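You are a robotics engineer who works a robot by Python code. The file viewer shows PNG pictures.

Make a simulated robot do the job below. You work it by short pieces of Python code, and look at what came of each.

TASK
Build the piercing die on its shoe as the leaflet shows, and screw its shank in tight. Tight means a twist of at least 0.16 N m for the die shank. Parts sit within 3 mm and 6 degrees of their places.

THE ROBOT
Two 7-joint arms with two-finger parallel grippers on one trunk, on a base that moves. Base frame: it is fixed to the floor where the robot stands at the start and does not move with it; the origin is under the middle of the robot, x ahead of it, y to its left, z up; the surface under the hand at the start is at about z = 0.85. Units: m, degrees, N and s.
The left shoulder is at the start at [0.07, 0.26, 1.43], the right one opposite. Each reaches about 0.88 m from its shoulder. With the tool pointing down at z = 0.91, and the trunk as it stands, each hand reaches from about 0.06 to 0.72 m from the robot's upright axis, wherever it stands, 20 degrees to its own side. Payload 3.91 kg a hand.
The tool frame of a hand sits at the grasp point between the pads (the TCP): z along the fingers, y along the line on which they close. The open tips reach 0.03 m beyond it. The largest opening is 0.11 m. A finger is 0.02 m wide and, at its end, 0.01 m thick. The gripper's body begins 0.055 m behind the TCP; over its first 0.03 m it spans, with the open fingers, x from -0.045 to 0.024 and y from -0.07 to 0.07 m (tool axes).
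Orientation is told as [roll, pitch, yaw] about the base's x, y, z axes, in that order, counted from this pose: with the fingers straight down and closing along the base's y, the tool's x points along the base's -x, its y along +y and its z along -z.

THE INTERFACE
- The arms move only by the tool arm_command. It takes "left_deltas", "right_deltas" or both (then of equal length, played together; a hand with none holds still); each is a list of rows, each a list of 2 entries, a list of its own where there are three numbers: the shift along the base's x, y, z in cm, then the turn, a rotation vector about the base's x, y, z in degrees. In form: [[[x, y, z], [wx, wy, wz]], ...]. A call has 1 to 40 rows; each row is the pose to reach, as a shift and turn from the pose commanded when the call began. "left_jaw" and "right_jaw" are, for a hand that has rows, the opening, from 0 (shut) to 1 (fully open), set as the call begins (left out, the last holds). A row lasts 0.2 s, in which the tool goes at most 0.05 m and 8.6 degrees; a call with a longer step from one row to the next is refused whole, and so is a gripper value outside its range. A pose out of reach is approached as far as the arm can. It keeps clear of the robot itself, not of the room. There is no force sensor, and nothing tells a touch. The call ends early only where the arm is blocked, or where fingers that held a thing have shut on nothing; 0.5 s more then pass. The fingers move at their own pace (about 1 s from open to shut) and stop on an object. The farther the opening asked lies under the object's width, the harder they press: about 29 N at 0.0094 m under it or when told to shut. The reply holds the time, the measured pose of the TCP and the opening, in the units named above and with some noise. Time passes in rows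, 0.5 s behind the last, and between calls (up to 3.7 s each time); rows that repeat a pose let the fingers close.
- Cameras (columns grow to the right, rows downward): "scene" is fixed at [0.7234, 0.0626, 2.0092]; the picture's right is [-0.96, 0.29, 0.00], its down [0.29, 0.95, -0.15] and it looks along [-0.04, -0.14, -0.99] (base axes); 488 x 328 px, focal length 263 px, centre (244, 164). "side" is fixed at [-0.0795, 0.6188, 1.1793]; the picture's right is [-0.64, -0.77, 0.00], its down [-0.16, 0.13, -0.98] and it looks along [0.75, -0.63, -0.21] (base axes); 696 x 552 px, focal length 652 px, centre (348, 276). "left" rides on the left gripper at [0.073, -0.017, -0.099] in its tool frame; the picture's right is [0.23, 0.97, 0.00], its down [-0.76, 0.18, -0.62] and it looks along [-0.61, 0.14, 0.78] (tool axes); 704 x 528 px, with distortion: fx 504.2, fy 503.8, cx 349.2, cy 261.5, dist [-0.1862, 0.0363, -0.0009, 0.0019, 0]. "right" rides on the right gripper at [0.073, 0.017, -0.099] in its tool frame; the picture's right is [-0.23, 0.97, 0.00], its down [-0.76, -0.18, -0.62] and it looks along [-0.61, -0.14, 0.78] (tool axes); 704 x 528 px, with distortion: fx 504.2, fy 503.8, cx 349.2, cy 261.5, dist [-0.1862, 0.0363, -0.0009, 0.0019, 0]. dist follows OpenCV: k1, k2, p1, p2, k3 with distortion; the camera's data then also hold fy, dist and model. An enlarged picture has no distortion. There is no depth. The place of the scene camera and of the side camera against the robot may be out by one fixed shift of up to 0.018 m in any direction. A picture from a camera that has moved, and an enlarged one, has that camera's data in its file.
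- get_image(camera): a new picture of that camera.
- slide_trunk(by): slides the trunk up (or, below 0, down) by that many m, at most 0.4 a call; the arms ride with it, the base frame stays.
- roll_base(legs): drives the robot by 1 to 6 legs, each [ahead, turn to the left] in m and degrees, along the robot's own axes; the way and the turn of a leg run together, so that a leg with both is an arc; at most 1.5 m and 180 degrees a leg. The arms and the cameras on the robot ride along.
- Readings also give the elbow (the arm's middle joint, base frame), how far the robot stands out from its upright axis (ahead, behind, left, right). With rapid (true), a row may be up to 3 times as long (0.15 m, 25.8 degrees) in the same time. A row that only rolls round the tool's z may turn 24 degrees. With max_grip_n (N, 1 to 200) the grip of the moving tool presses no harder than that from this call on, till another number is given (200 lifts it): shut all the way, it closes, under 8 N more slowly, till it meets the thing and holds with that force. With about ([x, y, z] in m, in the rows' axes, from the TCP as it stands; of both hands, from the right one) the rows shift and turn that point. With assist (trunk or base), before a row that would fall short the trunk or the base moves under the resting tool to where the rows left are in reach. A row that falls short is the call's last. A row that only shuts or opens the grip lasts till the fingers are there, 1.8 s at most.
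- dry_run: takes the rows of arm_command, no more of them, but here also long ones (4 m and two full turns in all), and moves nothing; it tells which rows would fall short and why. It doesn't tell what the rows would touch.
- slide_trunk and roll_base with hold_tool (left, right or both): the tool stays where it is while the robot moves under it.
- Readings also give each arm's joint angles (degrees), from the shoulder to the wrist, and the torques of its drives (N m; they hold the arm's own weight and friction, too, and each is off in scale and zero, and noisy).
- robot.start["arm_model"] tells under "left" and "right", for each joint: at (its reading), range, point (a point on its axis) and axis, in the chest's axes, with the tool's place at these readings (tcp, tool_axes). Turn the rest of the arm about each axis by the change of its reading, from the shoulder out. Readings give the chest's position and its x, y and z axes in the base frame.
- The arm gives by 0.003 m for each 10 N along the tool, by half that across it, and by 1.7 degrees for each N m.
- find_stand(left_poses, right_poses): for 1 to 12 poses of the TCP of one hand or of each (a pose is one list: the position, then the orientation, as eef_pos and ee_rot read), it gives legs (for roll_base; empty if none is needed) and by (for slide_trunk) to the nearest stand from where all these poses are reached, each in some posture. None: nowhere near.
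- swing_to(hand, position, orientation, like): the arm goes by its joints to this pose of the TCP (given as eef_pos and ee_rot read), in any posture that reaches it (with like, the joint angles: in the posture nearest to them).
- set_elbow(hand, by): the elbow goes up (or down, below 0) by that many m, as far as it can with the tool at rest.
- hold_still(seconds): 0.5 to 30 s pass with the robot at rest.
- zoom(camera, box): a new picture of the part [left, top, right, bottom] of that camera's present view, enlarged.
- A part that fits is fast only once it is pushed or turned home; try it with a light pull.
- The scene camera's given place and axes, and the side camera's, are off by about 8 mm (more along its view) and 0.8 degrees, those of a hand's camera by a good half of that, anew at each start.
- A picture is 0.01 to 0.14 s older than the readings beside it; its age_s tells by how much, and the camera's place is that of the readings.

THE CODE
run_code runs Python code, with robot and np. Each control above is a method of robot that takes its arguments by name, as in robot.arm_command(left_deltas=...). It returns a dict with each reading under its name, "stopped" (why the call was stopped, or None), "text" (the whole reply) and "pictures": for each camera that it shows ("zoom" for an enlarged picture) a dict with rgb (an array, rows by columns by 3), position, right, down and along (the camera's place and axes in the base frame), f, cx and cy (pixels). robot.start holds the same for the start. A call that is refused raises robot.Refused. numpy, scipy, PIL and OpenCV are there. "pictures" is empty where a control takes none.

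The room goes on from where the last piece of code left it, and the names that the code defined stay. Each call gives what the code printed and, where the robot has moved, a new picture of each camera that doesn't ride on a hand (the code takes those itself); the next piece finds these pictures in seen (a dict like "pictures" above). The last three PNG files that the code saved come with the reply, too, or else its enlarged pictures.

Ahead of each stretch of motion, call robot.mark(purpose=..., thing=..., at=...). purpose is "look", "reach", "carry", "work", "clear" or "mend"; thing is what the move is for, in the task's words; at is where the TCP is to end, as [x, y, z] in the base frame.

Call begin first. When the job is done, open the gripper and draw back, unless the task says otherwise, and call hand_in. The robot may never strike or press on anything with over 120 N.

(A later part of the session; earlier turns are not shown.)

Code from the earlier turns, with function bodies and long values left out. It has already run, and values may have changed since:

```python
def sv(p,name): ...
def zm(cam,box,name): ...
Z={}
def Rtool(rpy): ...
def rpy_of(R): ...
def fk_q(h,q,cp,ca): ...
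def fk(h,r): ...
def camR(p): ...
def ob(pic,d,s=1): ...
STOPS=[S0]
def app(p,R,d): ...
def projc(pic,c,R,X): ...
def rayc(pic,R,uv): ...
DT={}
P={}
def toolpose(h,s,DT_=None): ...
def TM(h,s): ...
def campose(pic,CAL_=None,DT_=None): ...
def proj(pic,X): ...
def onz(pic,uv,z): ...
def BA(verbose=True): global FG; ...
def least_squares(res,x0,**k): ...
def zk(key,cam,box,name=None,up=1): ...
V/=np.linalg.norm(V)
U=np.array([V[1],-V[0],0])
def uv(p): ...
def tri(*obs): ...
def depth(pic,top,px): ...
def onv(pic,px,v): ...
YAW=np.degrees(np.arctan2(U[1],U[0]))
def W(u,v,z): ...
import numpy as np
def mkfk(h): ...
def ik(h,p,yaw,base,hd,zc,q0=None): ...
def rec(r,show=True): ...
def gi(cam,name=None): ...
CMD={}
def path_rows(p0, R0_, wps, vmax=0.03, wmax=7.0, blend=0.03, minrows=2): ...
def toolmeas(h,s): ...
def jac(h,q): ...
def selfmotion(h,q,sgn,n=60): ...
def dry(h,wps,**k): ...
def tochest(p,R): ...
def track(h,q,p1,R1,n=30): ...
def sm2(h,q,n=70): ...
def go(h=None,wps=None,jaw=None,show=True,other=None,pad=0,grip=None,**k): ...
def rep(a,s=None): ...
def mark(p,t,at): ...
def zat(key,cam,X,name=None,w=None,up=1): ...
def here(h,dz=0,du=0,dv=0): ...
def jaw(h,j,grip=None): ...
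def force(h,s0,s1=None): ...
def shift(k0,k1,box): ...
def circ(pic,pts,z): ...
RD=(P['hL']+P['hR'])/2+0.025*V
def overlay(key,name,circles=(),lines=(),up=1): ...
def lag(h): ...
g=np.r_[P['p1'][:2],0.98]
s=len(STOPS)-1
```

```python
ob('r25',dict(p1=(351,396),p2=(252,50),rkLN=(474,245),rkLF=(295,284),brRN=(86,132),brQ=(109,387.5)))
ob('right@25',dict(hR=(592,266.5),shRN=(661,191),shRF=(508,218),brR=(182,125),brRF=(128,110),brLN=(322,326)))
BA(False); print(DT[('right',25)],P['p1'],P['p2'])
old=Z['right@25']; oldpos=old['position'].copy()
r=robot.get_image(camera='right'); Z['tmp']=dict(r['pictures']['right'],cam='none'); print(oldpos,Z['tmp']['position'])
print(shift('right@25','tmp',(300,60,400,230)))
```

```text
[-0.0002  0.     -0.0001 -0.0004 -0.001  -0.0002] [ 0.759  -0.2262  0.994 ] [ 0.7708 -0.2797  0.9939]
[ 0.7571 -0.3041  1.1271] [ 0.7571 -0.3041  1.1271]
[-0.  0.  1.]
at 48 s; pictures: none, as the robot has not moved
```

```python
del Z['tmp']
go('right',[(g,None)],vmax=0.02)
s=len(STOPS)-1
gi('right','a.png'); zat(f'si{s}','side',P['p1']-[0,0,0.045],'c.png'); rep('right')
```

```text
stop 26 t 48.7 rows 4 stopped: None ["right joints allow a turn about the tool's z of"]
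right cmd uv [ 0.1299 -0.2193  0.98  ] [  0.    0.  102.2] meas-cmd mm [ 1.6 -1.6 -0.2] rot [  0.14   0.1  102.17] gap 0.0437
   q [88.9, 27.4, -118.2, 84.8, -61.4, 1.5, 60.1] tq [20.63, 0.61, 5.07, 0.38, 0.16, -0.07, -0.28]
right cmd uv [ 0.1299 -0.2193  0.98  ] [  0.    0.  102.2] meas-cmd mm [ 1.4 -1.1 -0.8] rot [  0.14   0.1  102.17] gap 0.0437
   q [88.9, 27.4, -118.2, 84.8, -61.4, 1.5, 60.1] tq [20.63, 0.61, 5.07, 0.38, 0.16, -0.07, -0.28]
at 49 s; pictures: scene, side, a.png, c.png
```

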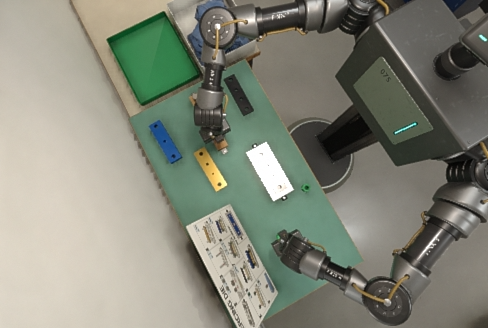

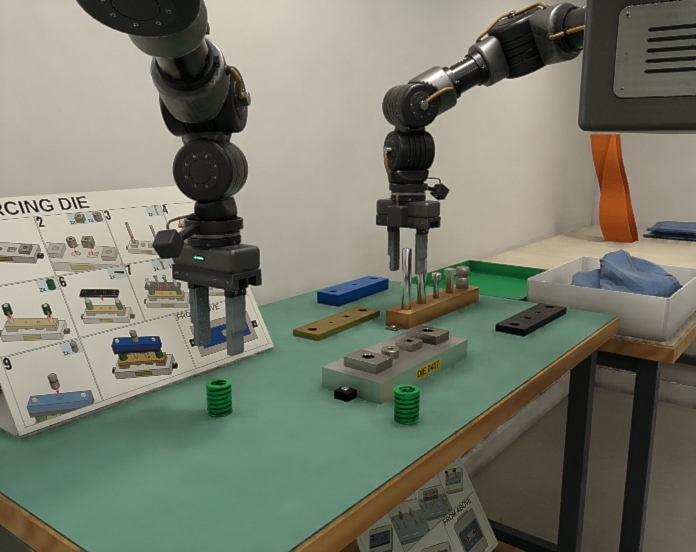

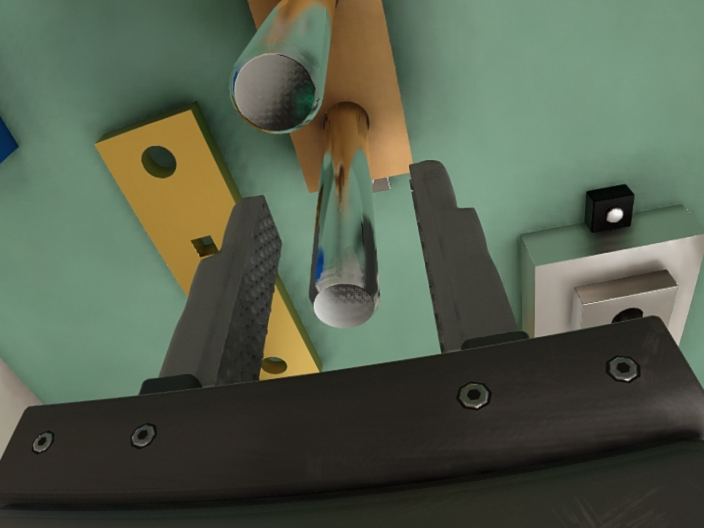

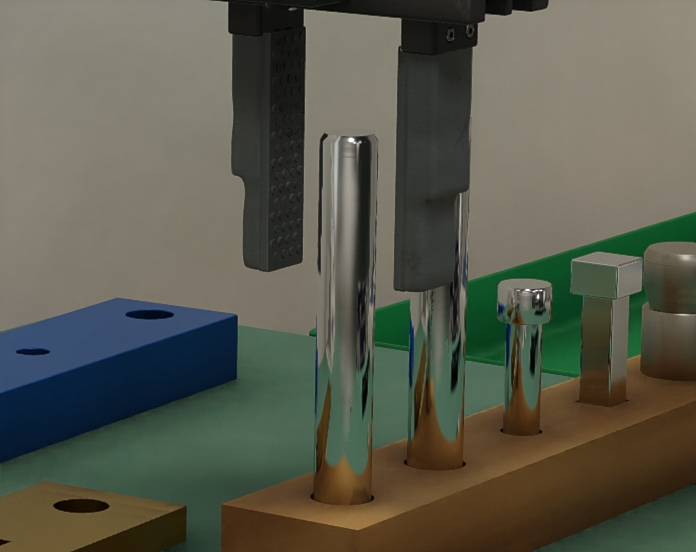

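```python
r=jaw('right',0); assert 0.014<r['right_finger_gap']<0.022
t=np.r_[P['hL'][:2],g[2]+0.047]-0.001*V
mark('carry','guide pillar',t-[0,0,0.045])
go('right',[(g+[0,0,0.035],None,0.015),(g+[0,0,0.07],None),(t+[0,0,0.023],None),(t,None,0.012)])
s=len(STOPS)-1
gi('right','a.png'); zat(f'r{s}','right',P['hL']+[0,0,0.005],'b.png',170); zat(f'si{s}','side',P['hL']+[0,0,0.04],'c.png')
```

```text
stop 27 t 50.1 None
right cmd uv [ 0.1299 -0.2193  0.98  ] [  0.    0.  102.2] meas-cmd mm [ 1.2 -1.  -0.4] rot [  0.25   0.19 102.2 ] gap 0.0176
   q [88.9, 27.3, -118.2, 84.9, -61.5, 1.5, 60.2] tq [22.26, 0.25, 5.44, 0.77, 0.08, -0.04, -0.33]
stop 28 t 54.9 rows 18 stopped: None ["right joints allow a turn about the tool's z of"]
right cmd uv [-0.0002  0.0792  1.027 ] [  0.    0.  102.2] meas-cmd mm [ 0.  -1.3 -0. ] rot [  0.16   0.2  102.17] gap 0.0176
   q [91.5, -9.0, -111.1, 91.1, -68.8, 1.2, 102.1] tq [19.53, 0.88, 6.18, 1.06, -0.01, -0.05, -0.36]
at 55 s; pictures: scene, side, a.png, b.png, c.png
```

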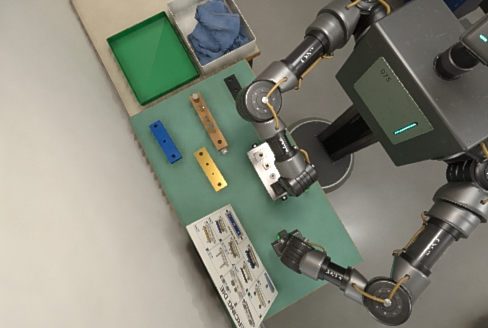

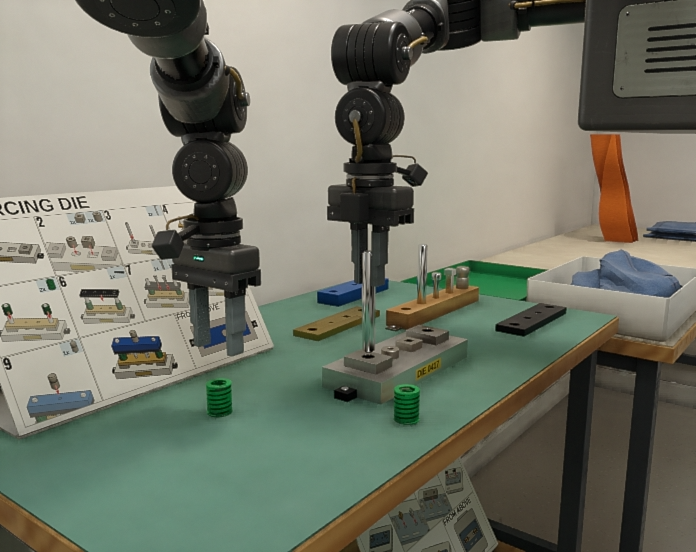

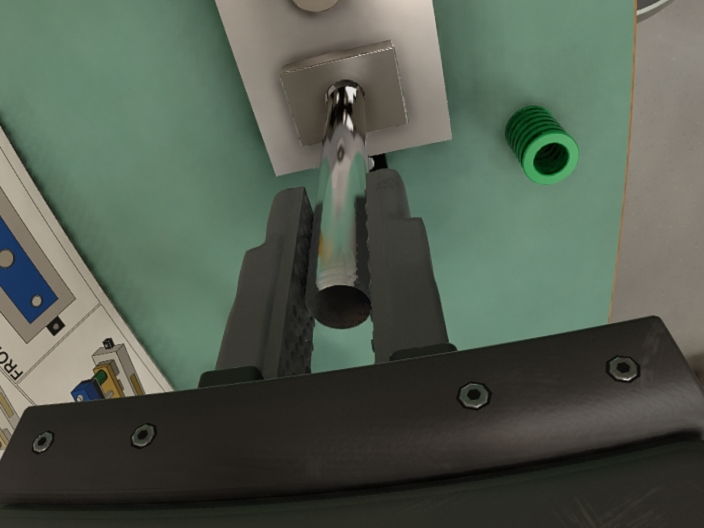

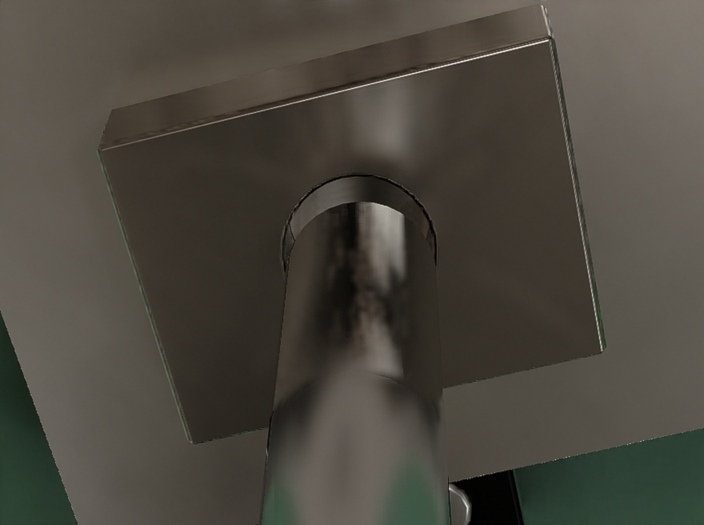

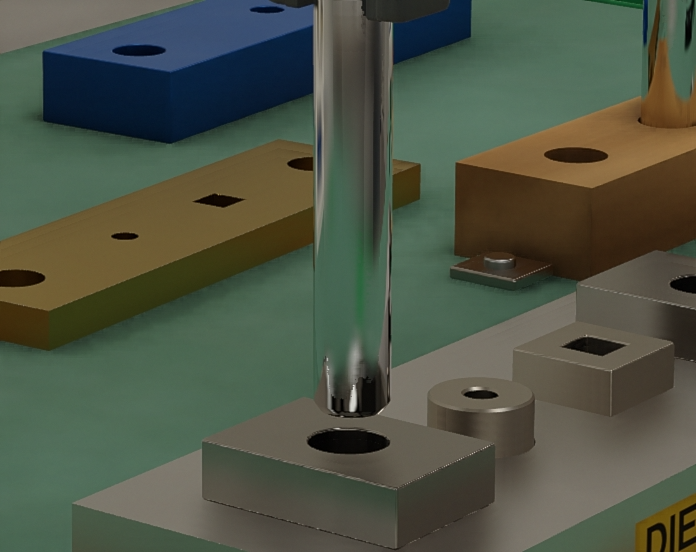

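```python
ob('r28',dict(bL_RF=(100,150),bL_RN=(551,39),bL_LN=(603,352),bL_LF=(191,443),hL=(359.5,253)))
ob('right@28',dict(sp1=(551,158),shLN=(451.5,139),shLF=(276,176)))
BA(False); print(DT[('right',28)],uv(P['hL']))
for z in(0.903,0.905):
    c,d=circ('r28',[(287,268),(302,230),(330,208),(362,201),(400,211),(428,238),(437,265)],z); print(uv(c),d,proj('si28',c))
zat('si28t','side',P['hL']+[0,0,0.1],'c.png')
print(uv(onz('right@28',(342,307),0.994+0.047)))
overlay('r28','b.png',[(P['hL'],0.019),(c,0.0178)])
```

```text
[-0.0001 -0.0003 -0.0003  0.0005 -0.0009  0.0004] [-0.0004  0.0802  0.8941]
[-0.0009  0.08    0.903 ] 0.018213088265669277 [351.4054 404.1575]
[-0.0011  0.0793  0.905 ] 0.01805438306599688 [353.9357 395.2449]
[-0.0003  0.0803  1.041 ]
at 55 s; pictures: c.png, b.png
```

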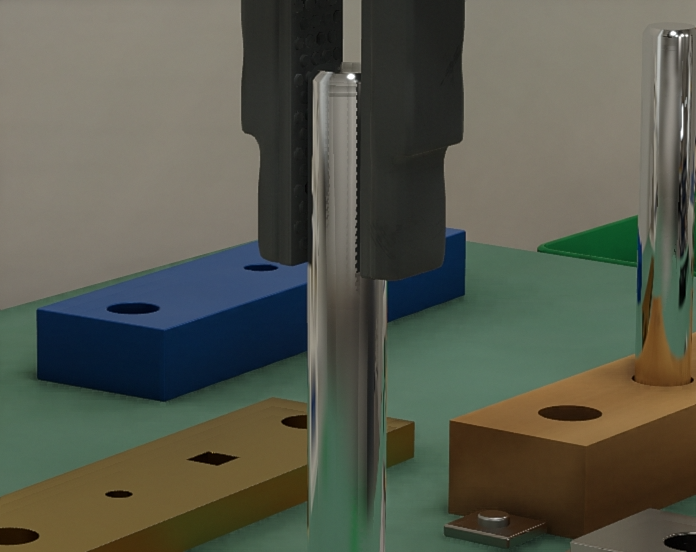

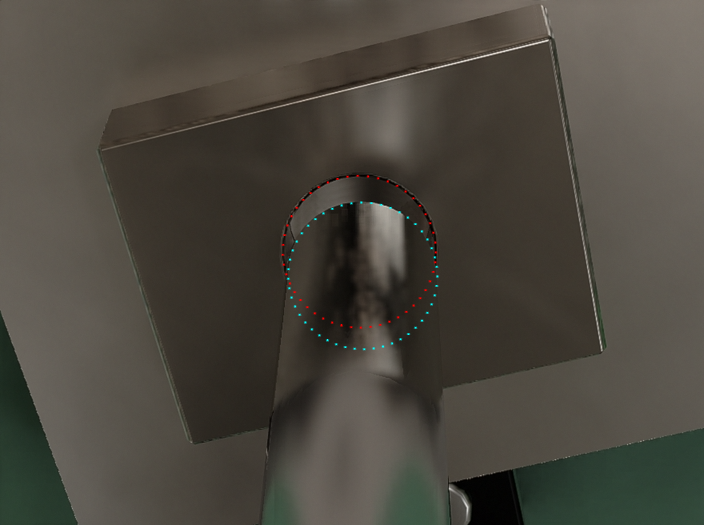

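```python
go('right',[(here('right',-0.004,0.0005,0.0005),None,0.004),(here('right',-0.014,0.0005,0.0005),None,0.005),(here('right',-0.034,0.0005,0.0005),None,0.008)])
force('right',28); s=len(STOPS)-1
zat(f'si{s}t','side',P['hL']+[0,0,0.1],'c.png'); print(shift('si28t',f'si{s}t',(312,62,362,130)))
zat(f'si{s}','side',P['hL']+[0,0,0.04],'b.png')
```

```text
stop 29 t 56.9 rows 8 stopped: None ["right joints allow a turn about the tool's z of"]
right cmd uv [0.0003 0.0797 0.993 ] [  0.    0.  102.2] meas-cmd mm [-0.2 -0.9  0.3] rot [  0.22   0.15 102.1 ] gap 0.0176
   q [88.5, -10.2, -114.7, 87.6, -65.7, -0.2, 100.1] tq [19.8, 0.51, 6.28, 0.73, 0.02, -0.38, -0.21]
force by hand (u,v,z) N [ 0.2  1.2 -0.3] Nm [-0.24 -0.3  -0.14]
[ -7.04 151.57   0.91]
at 57 s; pictures: scene, side, c.png, b.png
```

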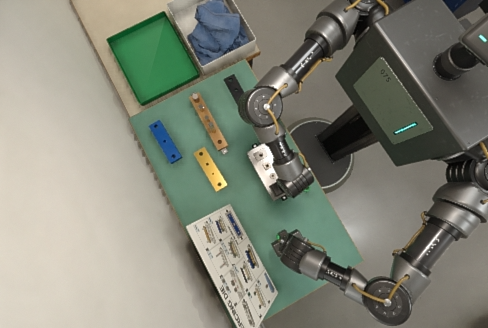

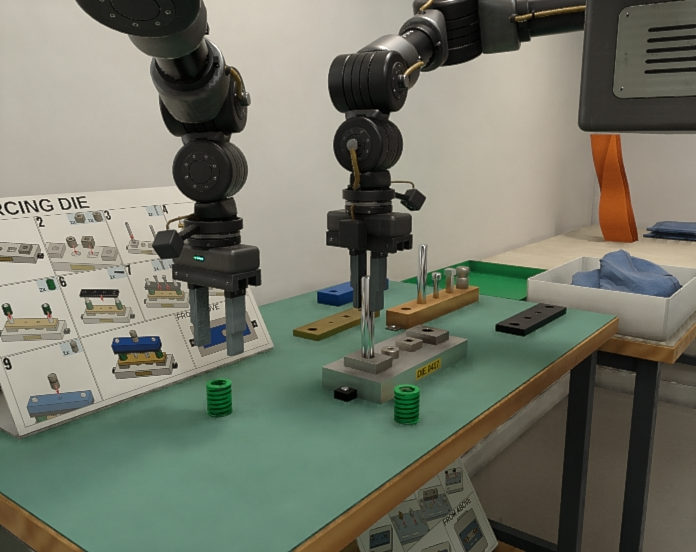

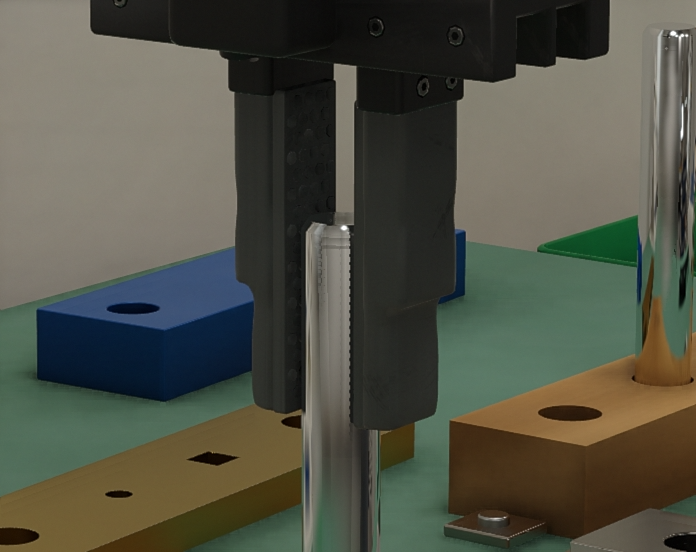

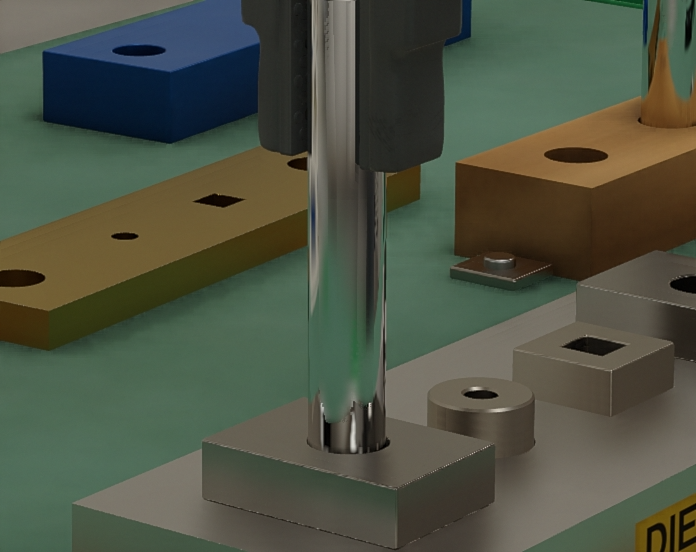

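```python
mark('work','guide pillar',here('right',-0.013))
for i in range(2):
    go('right',[(here('right',-0.013 if i==0 else -(0.007-lag('right'))),None,0.005)])
    force('right',28); s=len(STOPS)-1
    zat(f'si{s}t','side',P['hL']+[0,0,0.1],'c.png'); print(shift('si29t',f'si{s}t',(305,210,355,280)))
    if lag('right')>0.005: break
```

```text
stop 30 t 58.2 rows 5 stopped: None ["right joints allow a turn about the tool's z of"]
right cmd uv [0.0003 0.0797 0.98  ] [  0.    0.  102.2] meas-cmd mm [-0.4 -0.9  0.8] rot [  0.14   0.12 102.11] gap 0.0176
   q [87.1, -10.4, -115.5, 86.4, -65.0, -1.1, 99.2] tq [19.6, -0.4, 5.76, 0.27, 0.08, -0.19, -0.36]
force by hand (u,v,z) N [ 1.5  3.6 -1.9] Nm [-0.81  0.1   0.01]
[ 0.9  53.23  0.96]
stop 31 t 59.0 rows 3 stopped: None ["right joints allow a turn about the tool's z of"]
right cmd uv [0.0003 0.0797 0.9738] [  0.    0.  102.2] meas-cmd mm [-0.2 -0.2  6.9] rot [ -0.01   0.16 102.05] gap 0.0176
   q [87.0, -10.6, -115.6, 86.1, -65.1, -1.2, 99.1] tq [13.9, -0.45, 1.91, 0.54, 0.28, -0.27, -0.42]
force by hand (u,v,z) N [  1.4   4.  -18. ] Nm [-0.74  0.01  0.07]
[ 2.73 54.02  0.9 ]
at 59 s; pictures: scene, side, c.png
```

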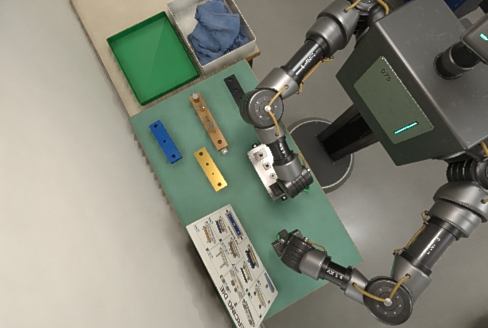

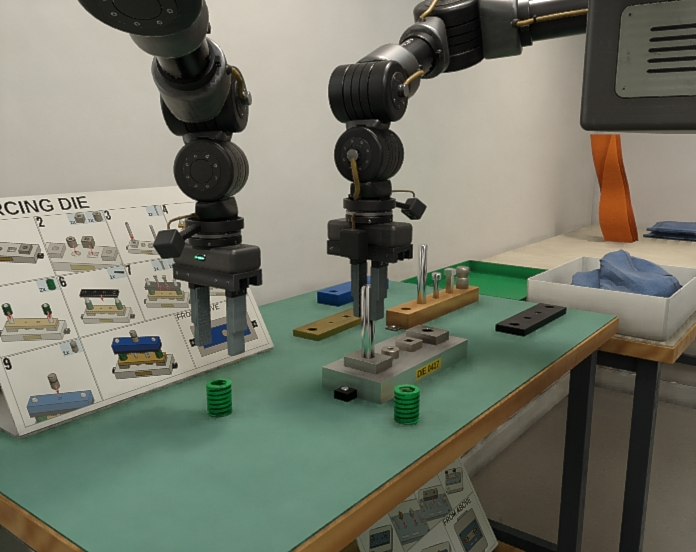

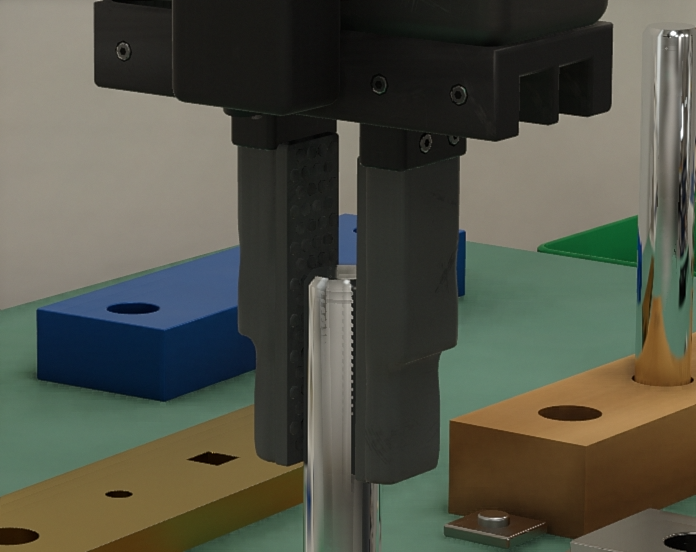

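```python
go('right',[(here('right',0.0085),None,0.004)])
force('right',28); s=len(STOPS)-1
zat(f'si{s}t','side',P['hL']+[0,0,0.1],'c.png'); print(shift('si31t',f'si{s}t',(305,262,355,335)))
```

```text
stop 32 t 60.2 rows 4 stopped: None ["right joints allow a turn about the tool's z of"]
right cmd uv [0.0003 0.0797 0.9823] [  0.    0.  102.2] meas-cmd mm [ 0.2  0.3 -0.3] rot [  0.1    0.05 102.05] gap 0.0176
   q [87.2, -10.2, -115.2, 87.0, -65.3, -1.4, 99.5] tq [20.61, 0.88, 6.46, 1.19, -0.02, -0.15, -0.28]
force by hand (u,v,z) N [-0.4 -0.4  2.5] Nm [ 0.09 -0.18 -0.07]
[ 1.   -9.53  0.96]
at 60 s; pictures: scene, side, c.png
```

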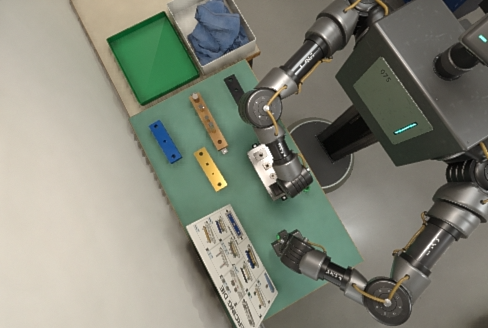

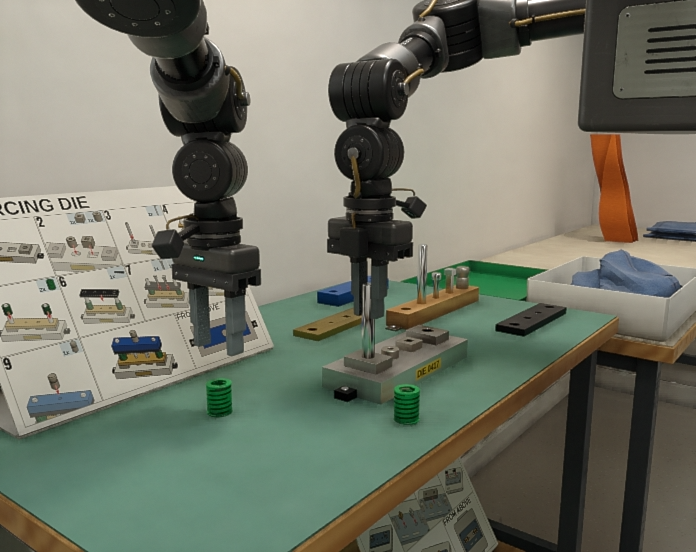

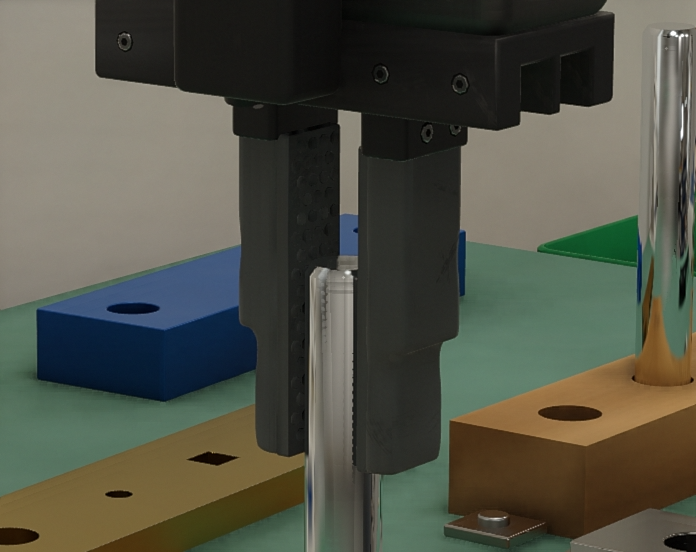

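```python
go('right',[(here('right',-0.013),None,0.004),(here('right',-0.0131),None,0.00005),(here('right',-0.003),None,0.005)])
s=len(STOPS)-1; zat(f'si{s}t','side',P['hL']+[0,0,0.1]); print(shift('si31t',f'si{s}t',(305,262,355,335)))
mark('clear','guide pillar',here('right',0.06))
jaw('right',0.4)
g=np.r_[P['p2'][:2],0.98]-0.0008*U+0.0008*V
mark('reach','guide pillar',g)
go('right',[(here('right',0.075),None),(g+[0,0,0.075],None),(g,None,0.02)])
s=len(STOPS)-1
gi('right','a.png'); zat(f'si{s}t','side',P['hL']+[0,0,0.1],'c.png'); print(shift('si31t',f'si{s}t',(305,262,355,335)))
p,R=toolmeas('right',s); print(R.T@(P['p2']-p))
```

```text
stop 33 t 62.1 rows 9 stopped: None ["right joints allow a turn about the tool's z of"]
right cmd uv [0.0003 0.0797 0.9793] [  0.    0.  102.2] meas-cmd mm [0.3 0.  0.7] rot [  0.21   0.28 102.17] gap 0.0176
   q [86.9, -10.3, -115.1, 86.4, -65.5, -1.3, 99.1] tq [19.2, 0.67, 5.89, 0.7, 0.16, -0.06, -0.38]
[-1.14 -0.4   0.95]
stop 34 t 62.9 None
right cmd uv [0.0003 0.0797 0.9793] [  0.    0.  102.2] meas-cmd mm [ 0.8  1.1 -0.6] rot [  0.2    0.2  102.18] gap 0.0435
   q [86.7, -10.4, -115.2, 86.1, -65.4, -1.4, 98.9] tq [18.7, 0.39, 5.0, 1.66, 0.01, -0.14, -0.28]
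stop 35 t 67.5 rows 21 stopped: None ["right joints allow a turn about the tool's z of"]
right cmd uv [ 0.1293 -0.2734  0.98  ] [  0.    0.  102.2] meas-cmd mm [ 1.5  0.9 -0.2] rot [  0.1    0.13 102.2 ] gap 0.0435
   q [91.8, 32.4, -124.4, 86.0, -56.9, 3.7, 56.2] tq [20.88, 0.57, 5.18, 0.24, 0.06, -0.06, -0.33]
[ 74.71 204.76   0.64]
[ 0.0017  0.0004 -0.0144]
at 68 s; pictures: scene, side, a.png, c.png
```

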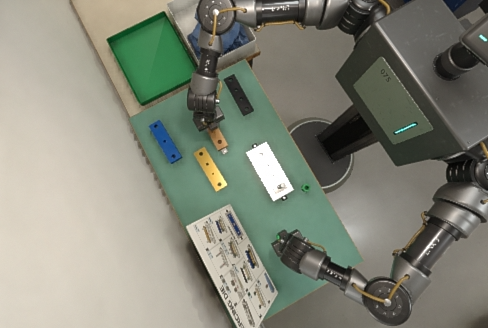

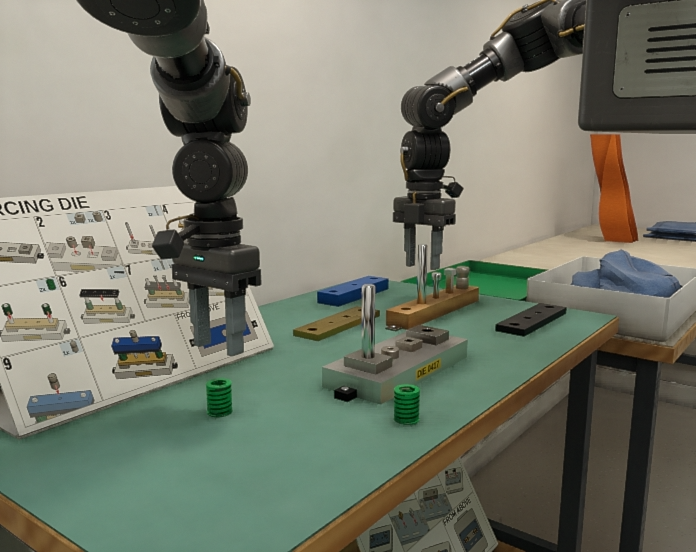

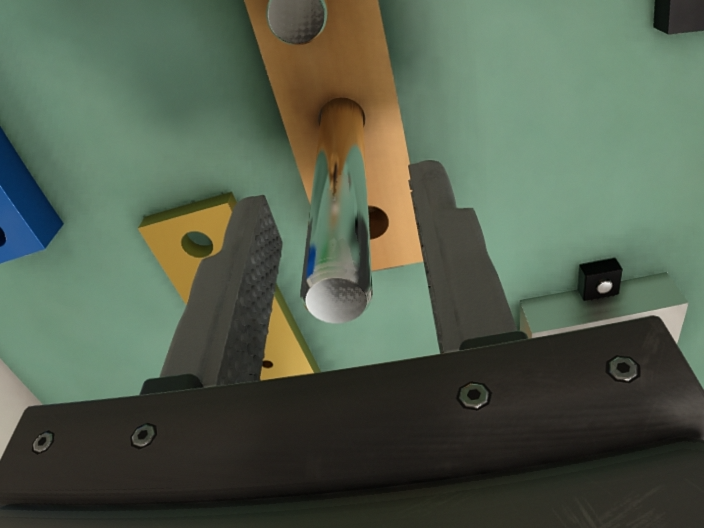

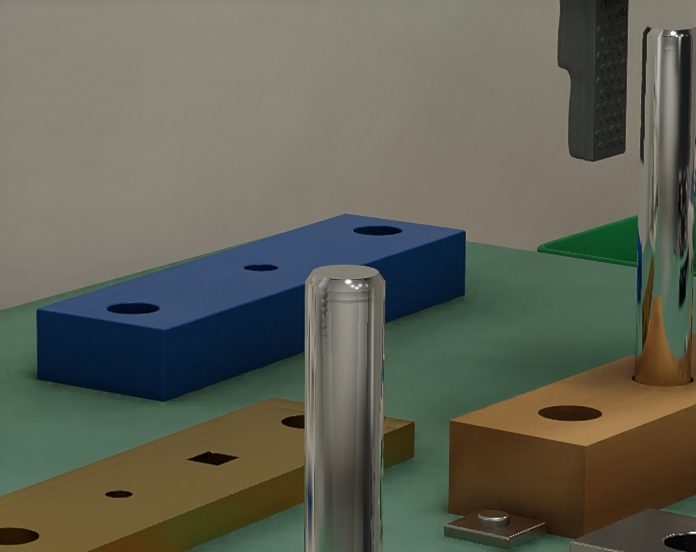

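```python
print('top',depth('si35t',P['hL'],(345.5,272)))
r=jaw('right',0); assert 0.014<r['right_finger_gap']<0.022
t=np.r_[P['hR'][:2],g[2]+0.046]+0.0012*V+0.0004*U
mark('carry','guide pillar',t-[0,0,0.046])
go('right',[(g+[0,0,0.035],None,0.015),(g+[0,0,0.068],None),(t+[0,0,0.022],None),(t,None,0.012)])
s=len(STOPS)-1
gi('right','a.png'); zat(f'r{s}','right',P['hR']+[0,0,0.005],'b.png',170); zat(f'si{s}','side',P['hR']+[0,0,0.04],'c.png')
```

```text
top (np.float64(0.995253914963274), np.float64(0.6042394833742273))
stop 36 t 68.5 None
right cmd uv [ 0.1293 -0.2734  0.98  ] [  0.    0.  102.2] meas-cmd mm [ 1.3  1.5 -0.1] rot [  0.06   0.12 102.13] gap 0.0176
   q [91.8, 32.4, -124.3, 86.2, -56.9, 3.5, 56.4] tq [20.75, 0.76, 4.84, 0.96, -0.13, 0.11, -0.25]
stop 37 t 72.0 rows 15 stopped: None ["right joints allow a turn about the tool's z of"]
right cmd uv [ 0.0002 -0.0783  1.026 ] [  0.    0.  102.2] meas-cmd mm [ 0.8  0.8 -0.7] rot [  0.15   0.1  102.14] gap 0.0176
   q [93.6, 13.7, -115.3, 113.0, -66.1, -6.0, 99.2] tq [20.11, 0.72, 6.29, 1.64, -0.02, -0.1, -0.27]
at 72 s; pictures: scene, side, a.png, b.png, c.png
```

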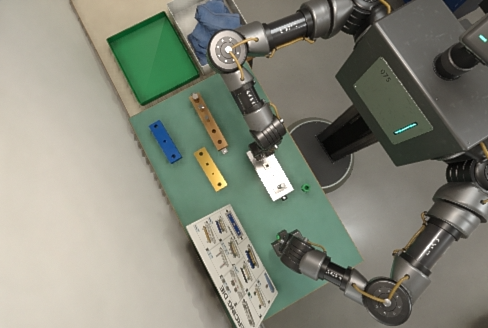

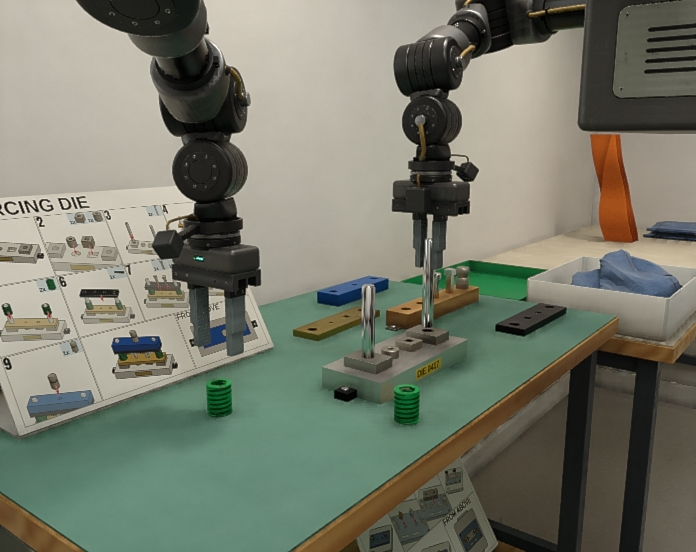

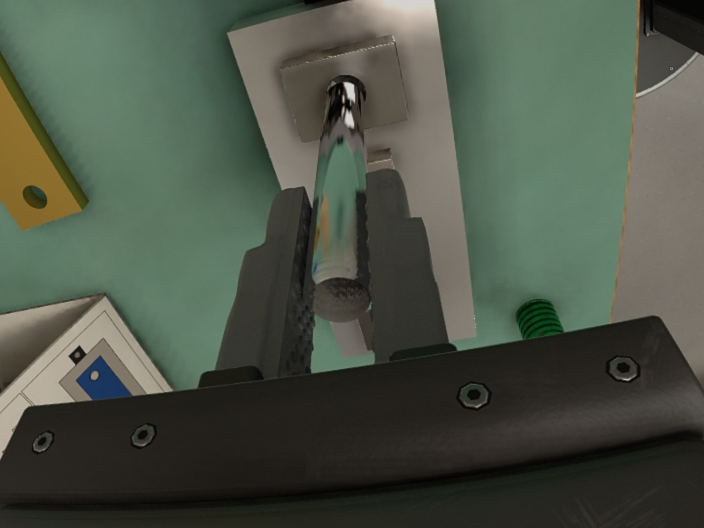

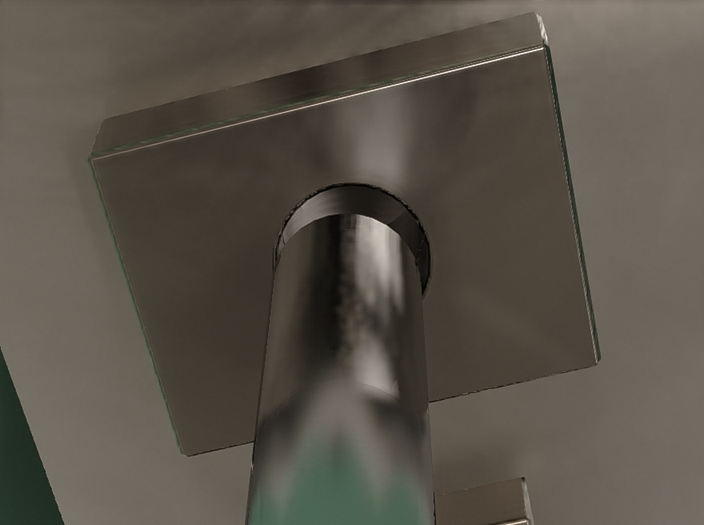

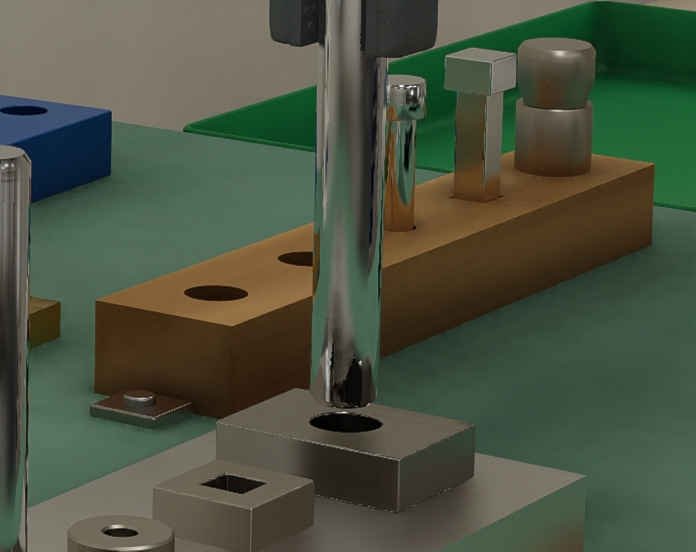

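```python
ob('r37',dict(bR_RF=(91,159),bR_RN=(545,46),bR_LN=(598,364),bR_LF=(186,456),hR=(351.5,262.5)))
BA(False); print(DT[('right',37)],uv(P['hR']))
c,d=circ('r37',[(274,280),(290,240),(318,219),(349,213),(385,223),(412,249),(423,288)],0.9028); print(uv(c),d,proj('si37',c))
dd=P['hR']-c; dd[2]=0; print(dd); assert np.linalg.norm(dd)<0.002
go('right',[(here('right',-0.003)+dd,None,0.003),(here('right',-0.013)+dd,None,0.005),(here('right',-0.02)+dd,None,0.008)]); force('right',37)
assert lag('right')<0.003
mark('work','guide pillar',here('right',-0.026))
go('right',[(here('right',-0.022),None,0.01),(here('right',-0.036),None,0.004)]); force('right',37)
s=len(STOPS)-1; zat(f'si{s}','side',P['hR']+[0,0,0.06],'c.png')
```

```text
[ 0.0005  0.0002 -0.0002 -0.0005  0.0009  0.0013] [-0.0001 -0.0795  0.894 ]
[ 0.0003 -0.0796  0.9028] 0.017859197917560948 [345.7755 390.0055]
[-0.0004 -0.      0.    ]
stop 38 t 73.4 rows 6 stopped: None ["right joints allow a turn about the tool's z of"]
right cmd uv [-0.0002 -0.0783  1.006 ] [  0.    0.  102.2] meas-cmd mm [0.3 0.2 0.1] rot [  0.1    0.17 102.12] gap 0.0176
   q [91.2, 13.3, -116.2, 111.2, -65.3, -7.9, 97.9] tq [19.28, 1.0, 5.71, 1.67, 0.06, 0.07, -0.28]
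force by hand (u,v,z) N [ 0.  -0.6 -2. ] Nm [0.21 0.18 0.01]
stop 39 t 75.2 rows 8 stopped: None ["right joints allow a turn about the tool's z of"]
right cmd uv [-0.0002 -0.0783  0.97  ] [  0.    0.  102.2] meas-cmd mm [ 0.2 -0.8 10.4] rot [ -0.3    0.34 102.08] gap 0.0176
   q [88.0, 12.8, -117.4, 108.0, -64.3, -10.3, 95.5] tq [9.87, -0.45, 0.71, 1.47, 0.71, -0.14, -0.41]
force by hand (u,v,z) N [ -1.6   2.3 -27.8] Nm [ 0.07 -0.3   0.14]
at 75 s; pictures: scene, side, c.png
```

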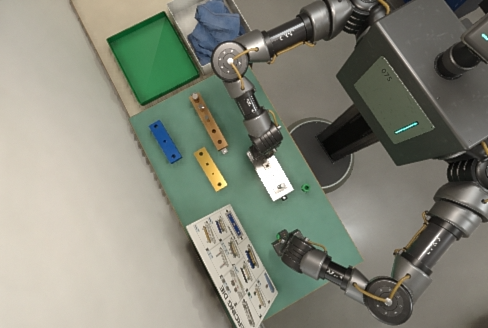

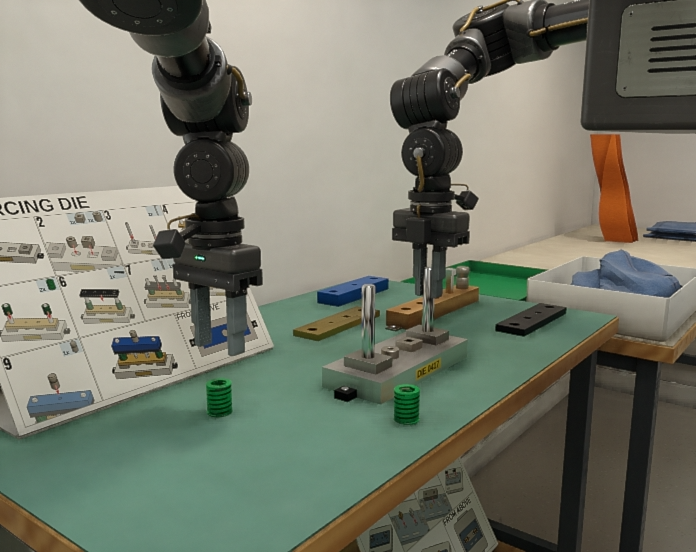

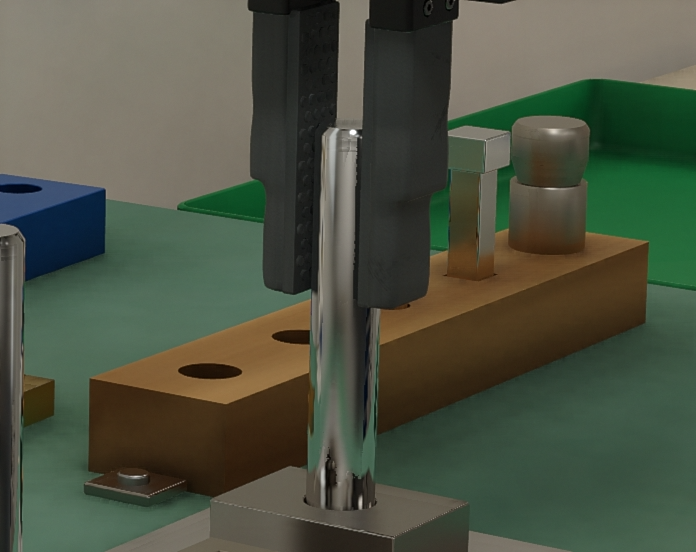

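```python
print('top',depth('si39',P['hR'],(352,124)))
go('right',[(here('right',0.009),None,0.006)],show=False)
mark('clear','guide pillar',here('right',0.06))
jaw('right',0.72)
def plate(n):
    c=(P[n+'L']+P[n+'R'])/2; e=P[n+'L']-P[n+'R']+P[n+'LF']-P[n+'RF']+P[n+'LN']-P[n+'RN']; return c,np.degrees(np.arctan2(e[1],e[0]))
c,y=plate('br'); print(uv(c),y)
g=np.r_[c[:2],0.8828]
dry('right',[(here('right',0.07),None),(g+[0,0,0.13]-0.08*U,None),(g,Rtool([0,0,y])),(g+[0,0,0.16]-0.05*U,None),(W(0,0,1.05),None),(W(0,0,0.92),None)],vmax=0.04)
mark('reach','stripper plate',g)
go('right',[(here('right',0.07),None),(g+[0,0,0.14]-0.1*U,None),(g+[0,0,0.04],Rtool([0,0,y]))])
s=len(STOPS)-1
gi('right','a.png'); print([(n,proj(f'right@{s}',P[n]).round(1)) for n in('brO','brQ','brL','brLF','brLN')])
zat('sc_pl','scene',[P['hL']+[0,0,.1],P['hR']+[0,0,.1]],'b.png',up=2); zat('si_pl','side',[P['hL']+[0,0,.1],P['hR']+[0,0,.1],P['hL']],'c.png')
```

```text
top (np.float64(0.9948415149375742), np.float64(1.7232370907731738))
stop 41 t 77.2 None
right cmd uv [-0.0002 -0.0783  0.979 ] [  0.    0.  102.2] meas-cmd mm [-0.7 -0.9  0. ] rot [ -0.1    0.01 102.12] gap 0.0791
   q [87.7, 13.2, -117.3, 108.6, -64.1, -10.8, 95.5] tq [19.4, 0.19, 4.42, 2.8, -0.02, -0.02, -0.29]
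[ 0.2237 -0.1354  0.8613] 105.20439079764812
24 every row is in reach
stop 42 t 80.5 rows 14 stopped: None ["right joints allow a turn about the tool's z of"]
right cmd uv [ 0.2237 -0.1354  0.9228] [  0.    0.  105.2] meas-cmd mm [0.2 0.3 0.5] rot [  0.06   0.   105.18] gap 0.0791
   q [79.8, 0.3, -130.7, 36.6, -54.8, 24.2, 46.9] tq [24.52, 0.26, 1.43, -1.19, 0.07, -0.06, -0.28]
[('brO', array([358.5, 216.5])), ('brQ', array([326.4,  97.1])), ('brL', array([384.1, 314.4])), ('brLF', array([336.5, 352.3])), ('brLN', array([448.7, 333.6]))]
at 81 s; pictures: scene, side, a.png, b.png, c.png
```

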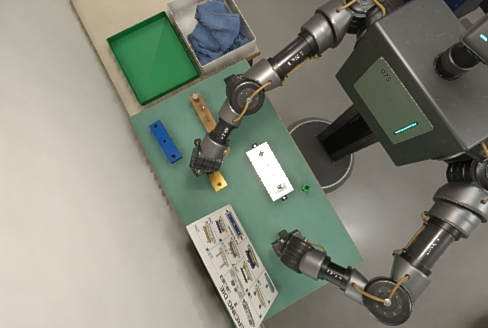

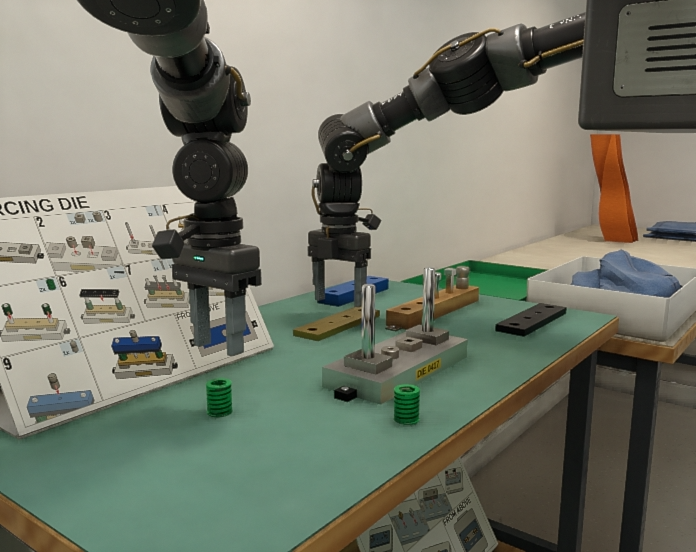

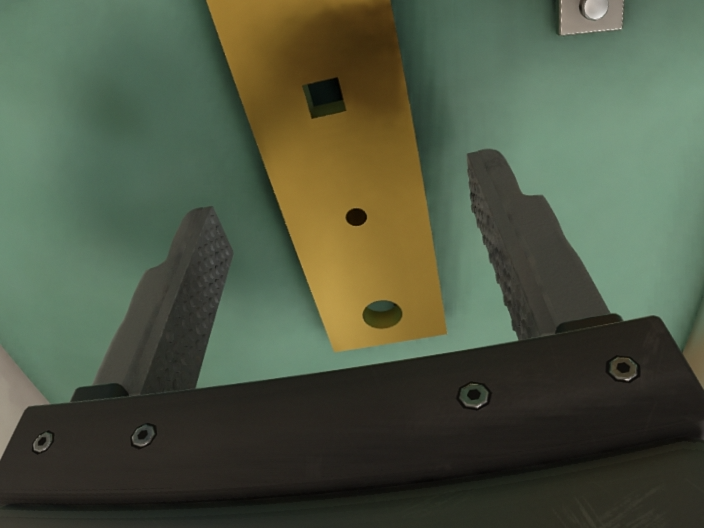

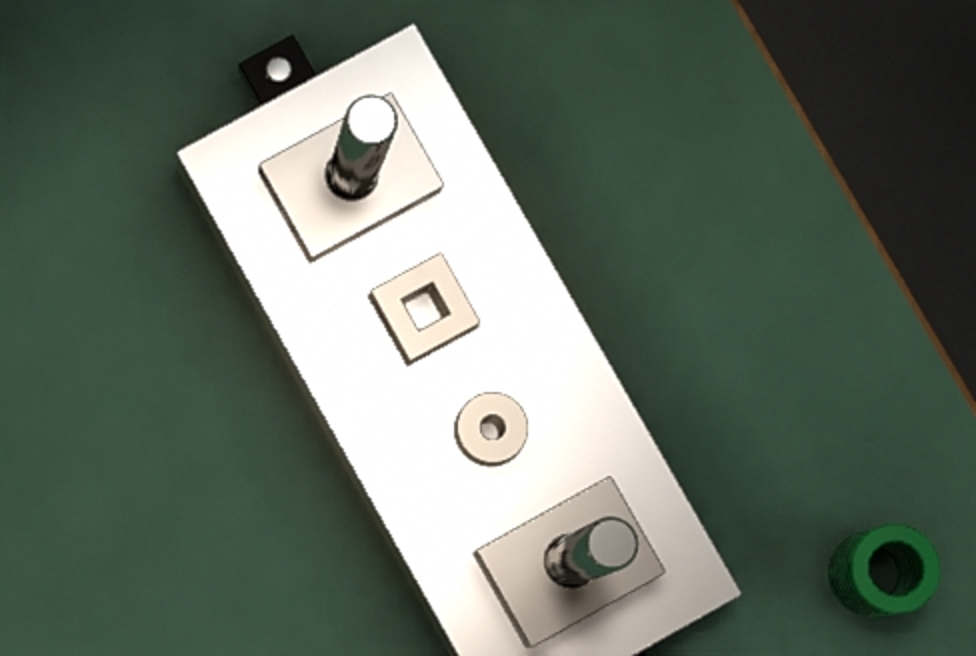

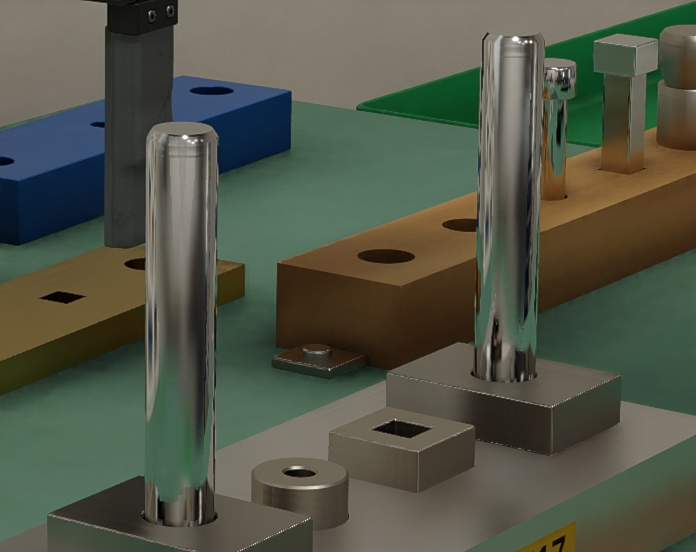

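```python
ob('right@42',dict(brO=(356.5,217),brQ=(325,98),brL=(382.5,314.5),brLF=(334.5,352),brLN=(447,333.5)))
BA(False)
TL,e=tri(('sc_pl',(306,270.5)),('si_pl',(182.5,128.5))); print(uv(TL),e)
TR,e=tri(('sc_pl',(185.5,60)),('si_pl',(513.5,33))); print(uv(TR),e)
c,y=plate('br'); p,R=toolpose('right',42); print(R.T@(c-p),y)
g=np.r_[c[:2],0.8826]
go('right',[(g,None)],vmax=0.015)
r=jaw('right',0); assert 0.05<r['right_finger_gap']<0.06
gi('right'); sg=len(STOPS)-1
CC=(P['hL']+P['hR'])/2
t=np.r_[CC[:2],g[2]+0.151]
mark('carry','stripper plate',np.r_[CC[:2],g[2]+0.0443])
go('right',[(g+[0,0,0.045],None,0.02),(t+[0,0,0.02]+0.09*U-0.05*V,Rtool([0,0,YAW+90])),(t+[0,0,0.02],None),(t,None,0.012)],vmax=0.025)
s=len(STOPS)-1
gi('right','a.png'); zat(f'r{s}','right',TL+[0,0,0.012],'b.png',170); zat(f'si{s}','side',[TL+0.02*V+0.03*U,TR-0.02*V-0.03*U],'c.png')
print(shift(f'right@{sg}',f'right@{s}',(290,100,400,320)))
```

```text
[-0.0004  0.0801  0.9951] [0.35, 0.35]
[-0.0002 -0.0794  0.9946] [0.03, 0.03]
[ 0.0001 -0.0004  0.0618] 105.19744414210112
stop 43 t 82.0 rows 5 stopped: None ["right joints allow a turn about the tool's z of"]
right cmd uv [ 0.2238 -0.1354  0.8826] [  0.    0.  105.2] meas-cmd mm [ 1.   0.7 -1.3] rot [  0.05   0.01 105.16] gap 0.0791
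   q [72.6, -5.3, -140.0, 22.0, -49.4, 33.3, 47.1] tq [23.93, -0.87, -0.05, -2.79, 0.0, -0.14, -0.36]
stop 44 t 83.0 None
right cmd uv [ 0.2238 -0.1354  0.8826] [  0.    0.  105.2] meas-cmd mm [-0.1 -1.2 -1.2] rot [  0.     0.02 105.19] gap 0.056
   q [72.8, -4.9, -139.0, 22.8, -49.9, 32.3, 46.6] tq [23.85, -2.17, -0.33, -2.54, -0.5, 0.25, -0.29]
stop 45 t 87.1 rows 18 stopped: None ["right joints allow a turn about the tool's z of"]
right cmd uv [-0.0002  0.0004  1.0336] [  0.    0.  102.2] meas-cmd mm [ 0.2 -0.6  0.1] rot [  0.3    0.21 102.48] gap 0.056
   q [92.4, 2.7, -110.9, 104.3, -69.4, -2.4, 102.4] tq [22.45, 0.38, 8.9, 0.91, 0.04, -0.03, -0.29]
[-28.83 -18.1    0.64]
at 87 s; pictures: scene, side, a.png, b.png, c.png
```

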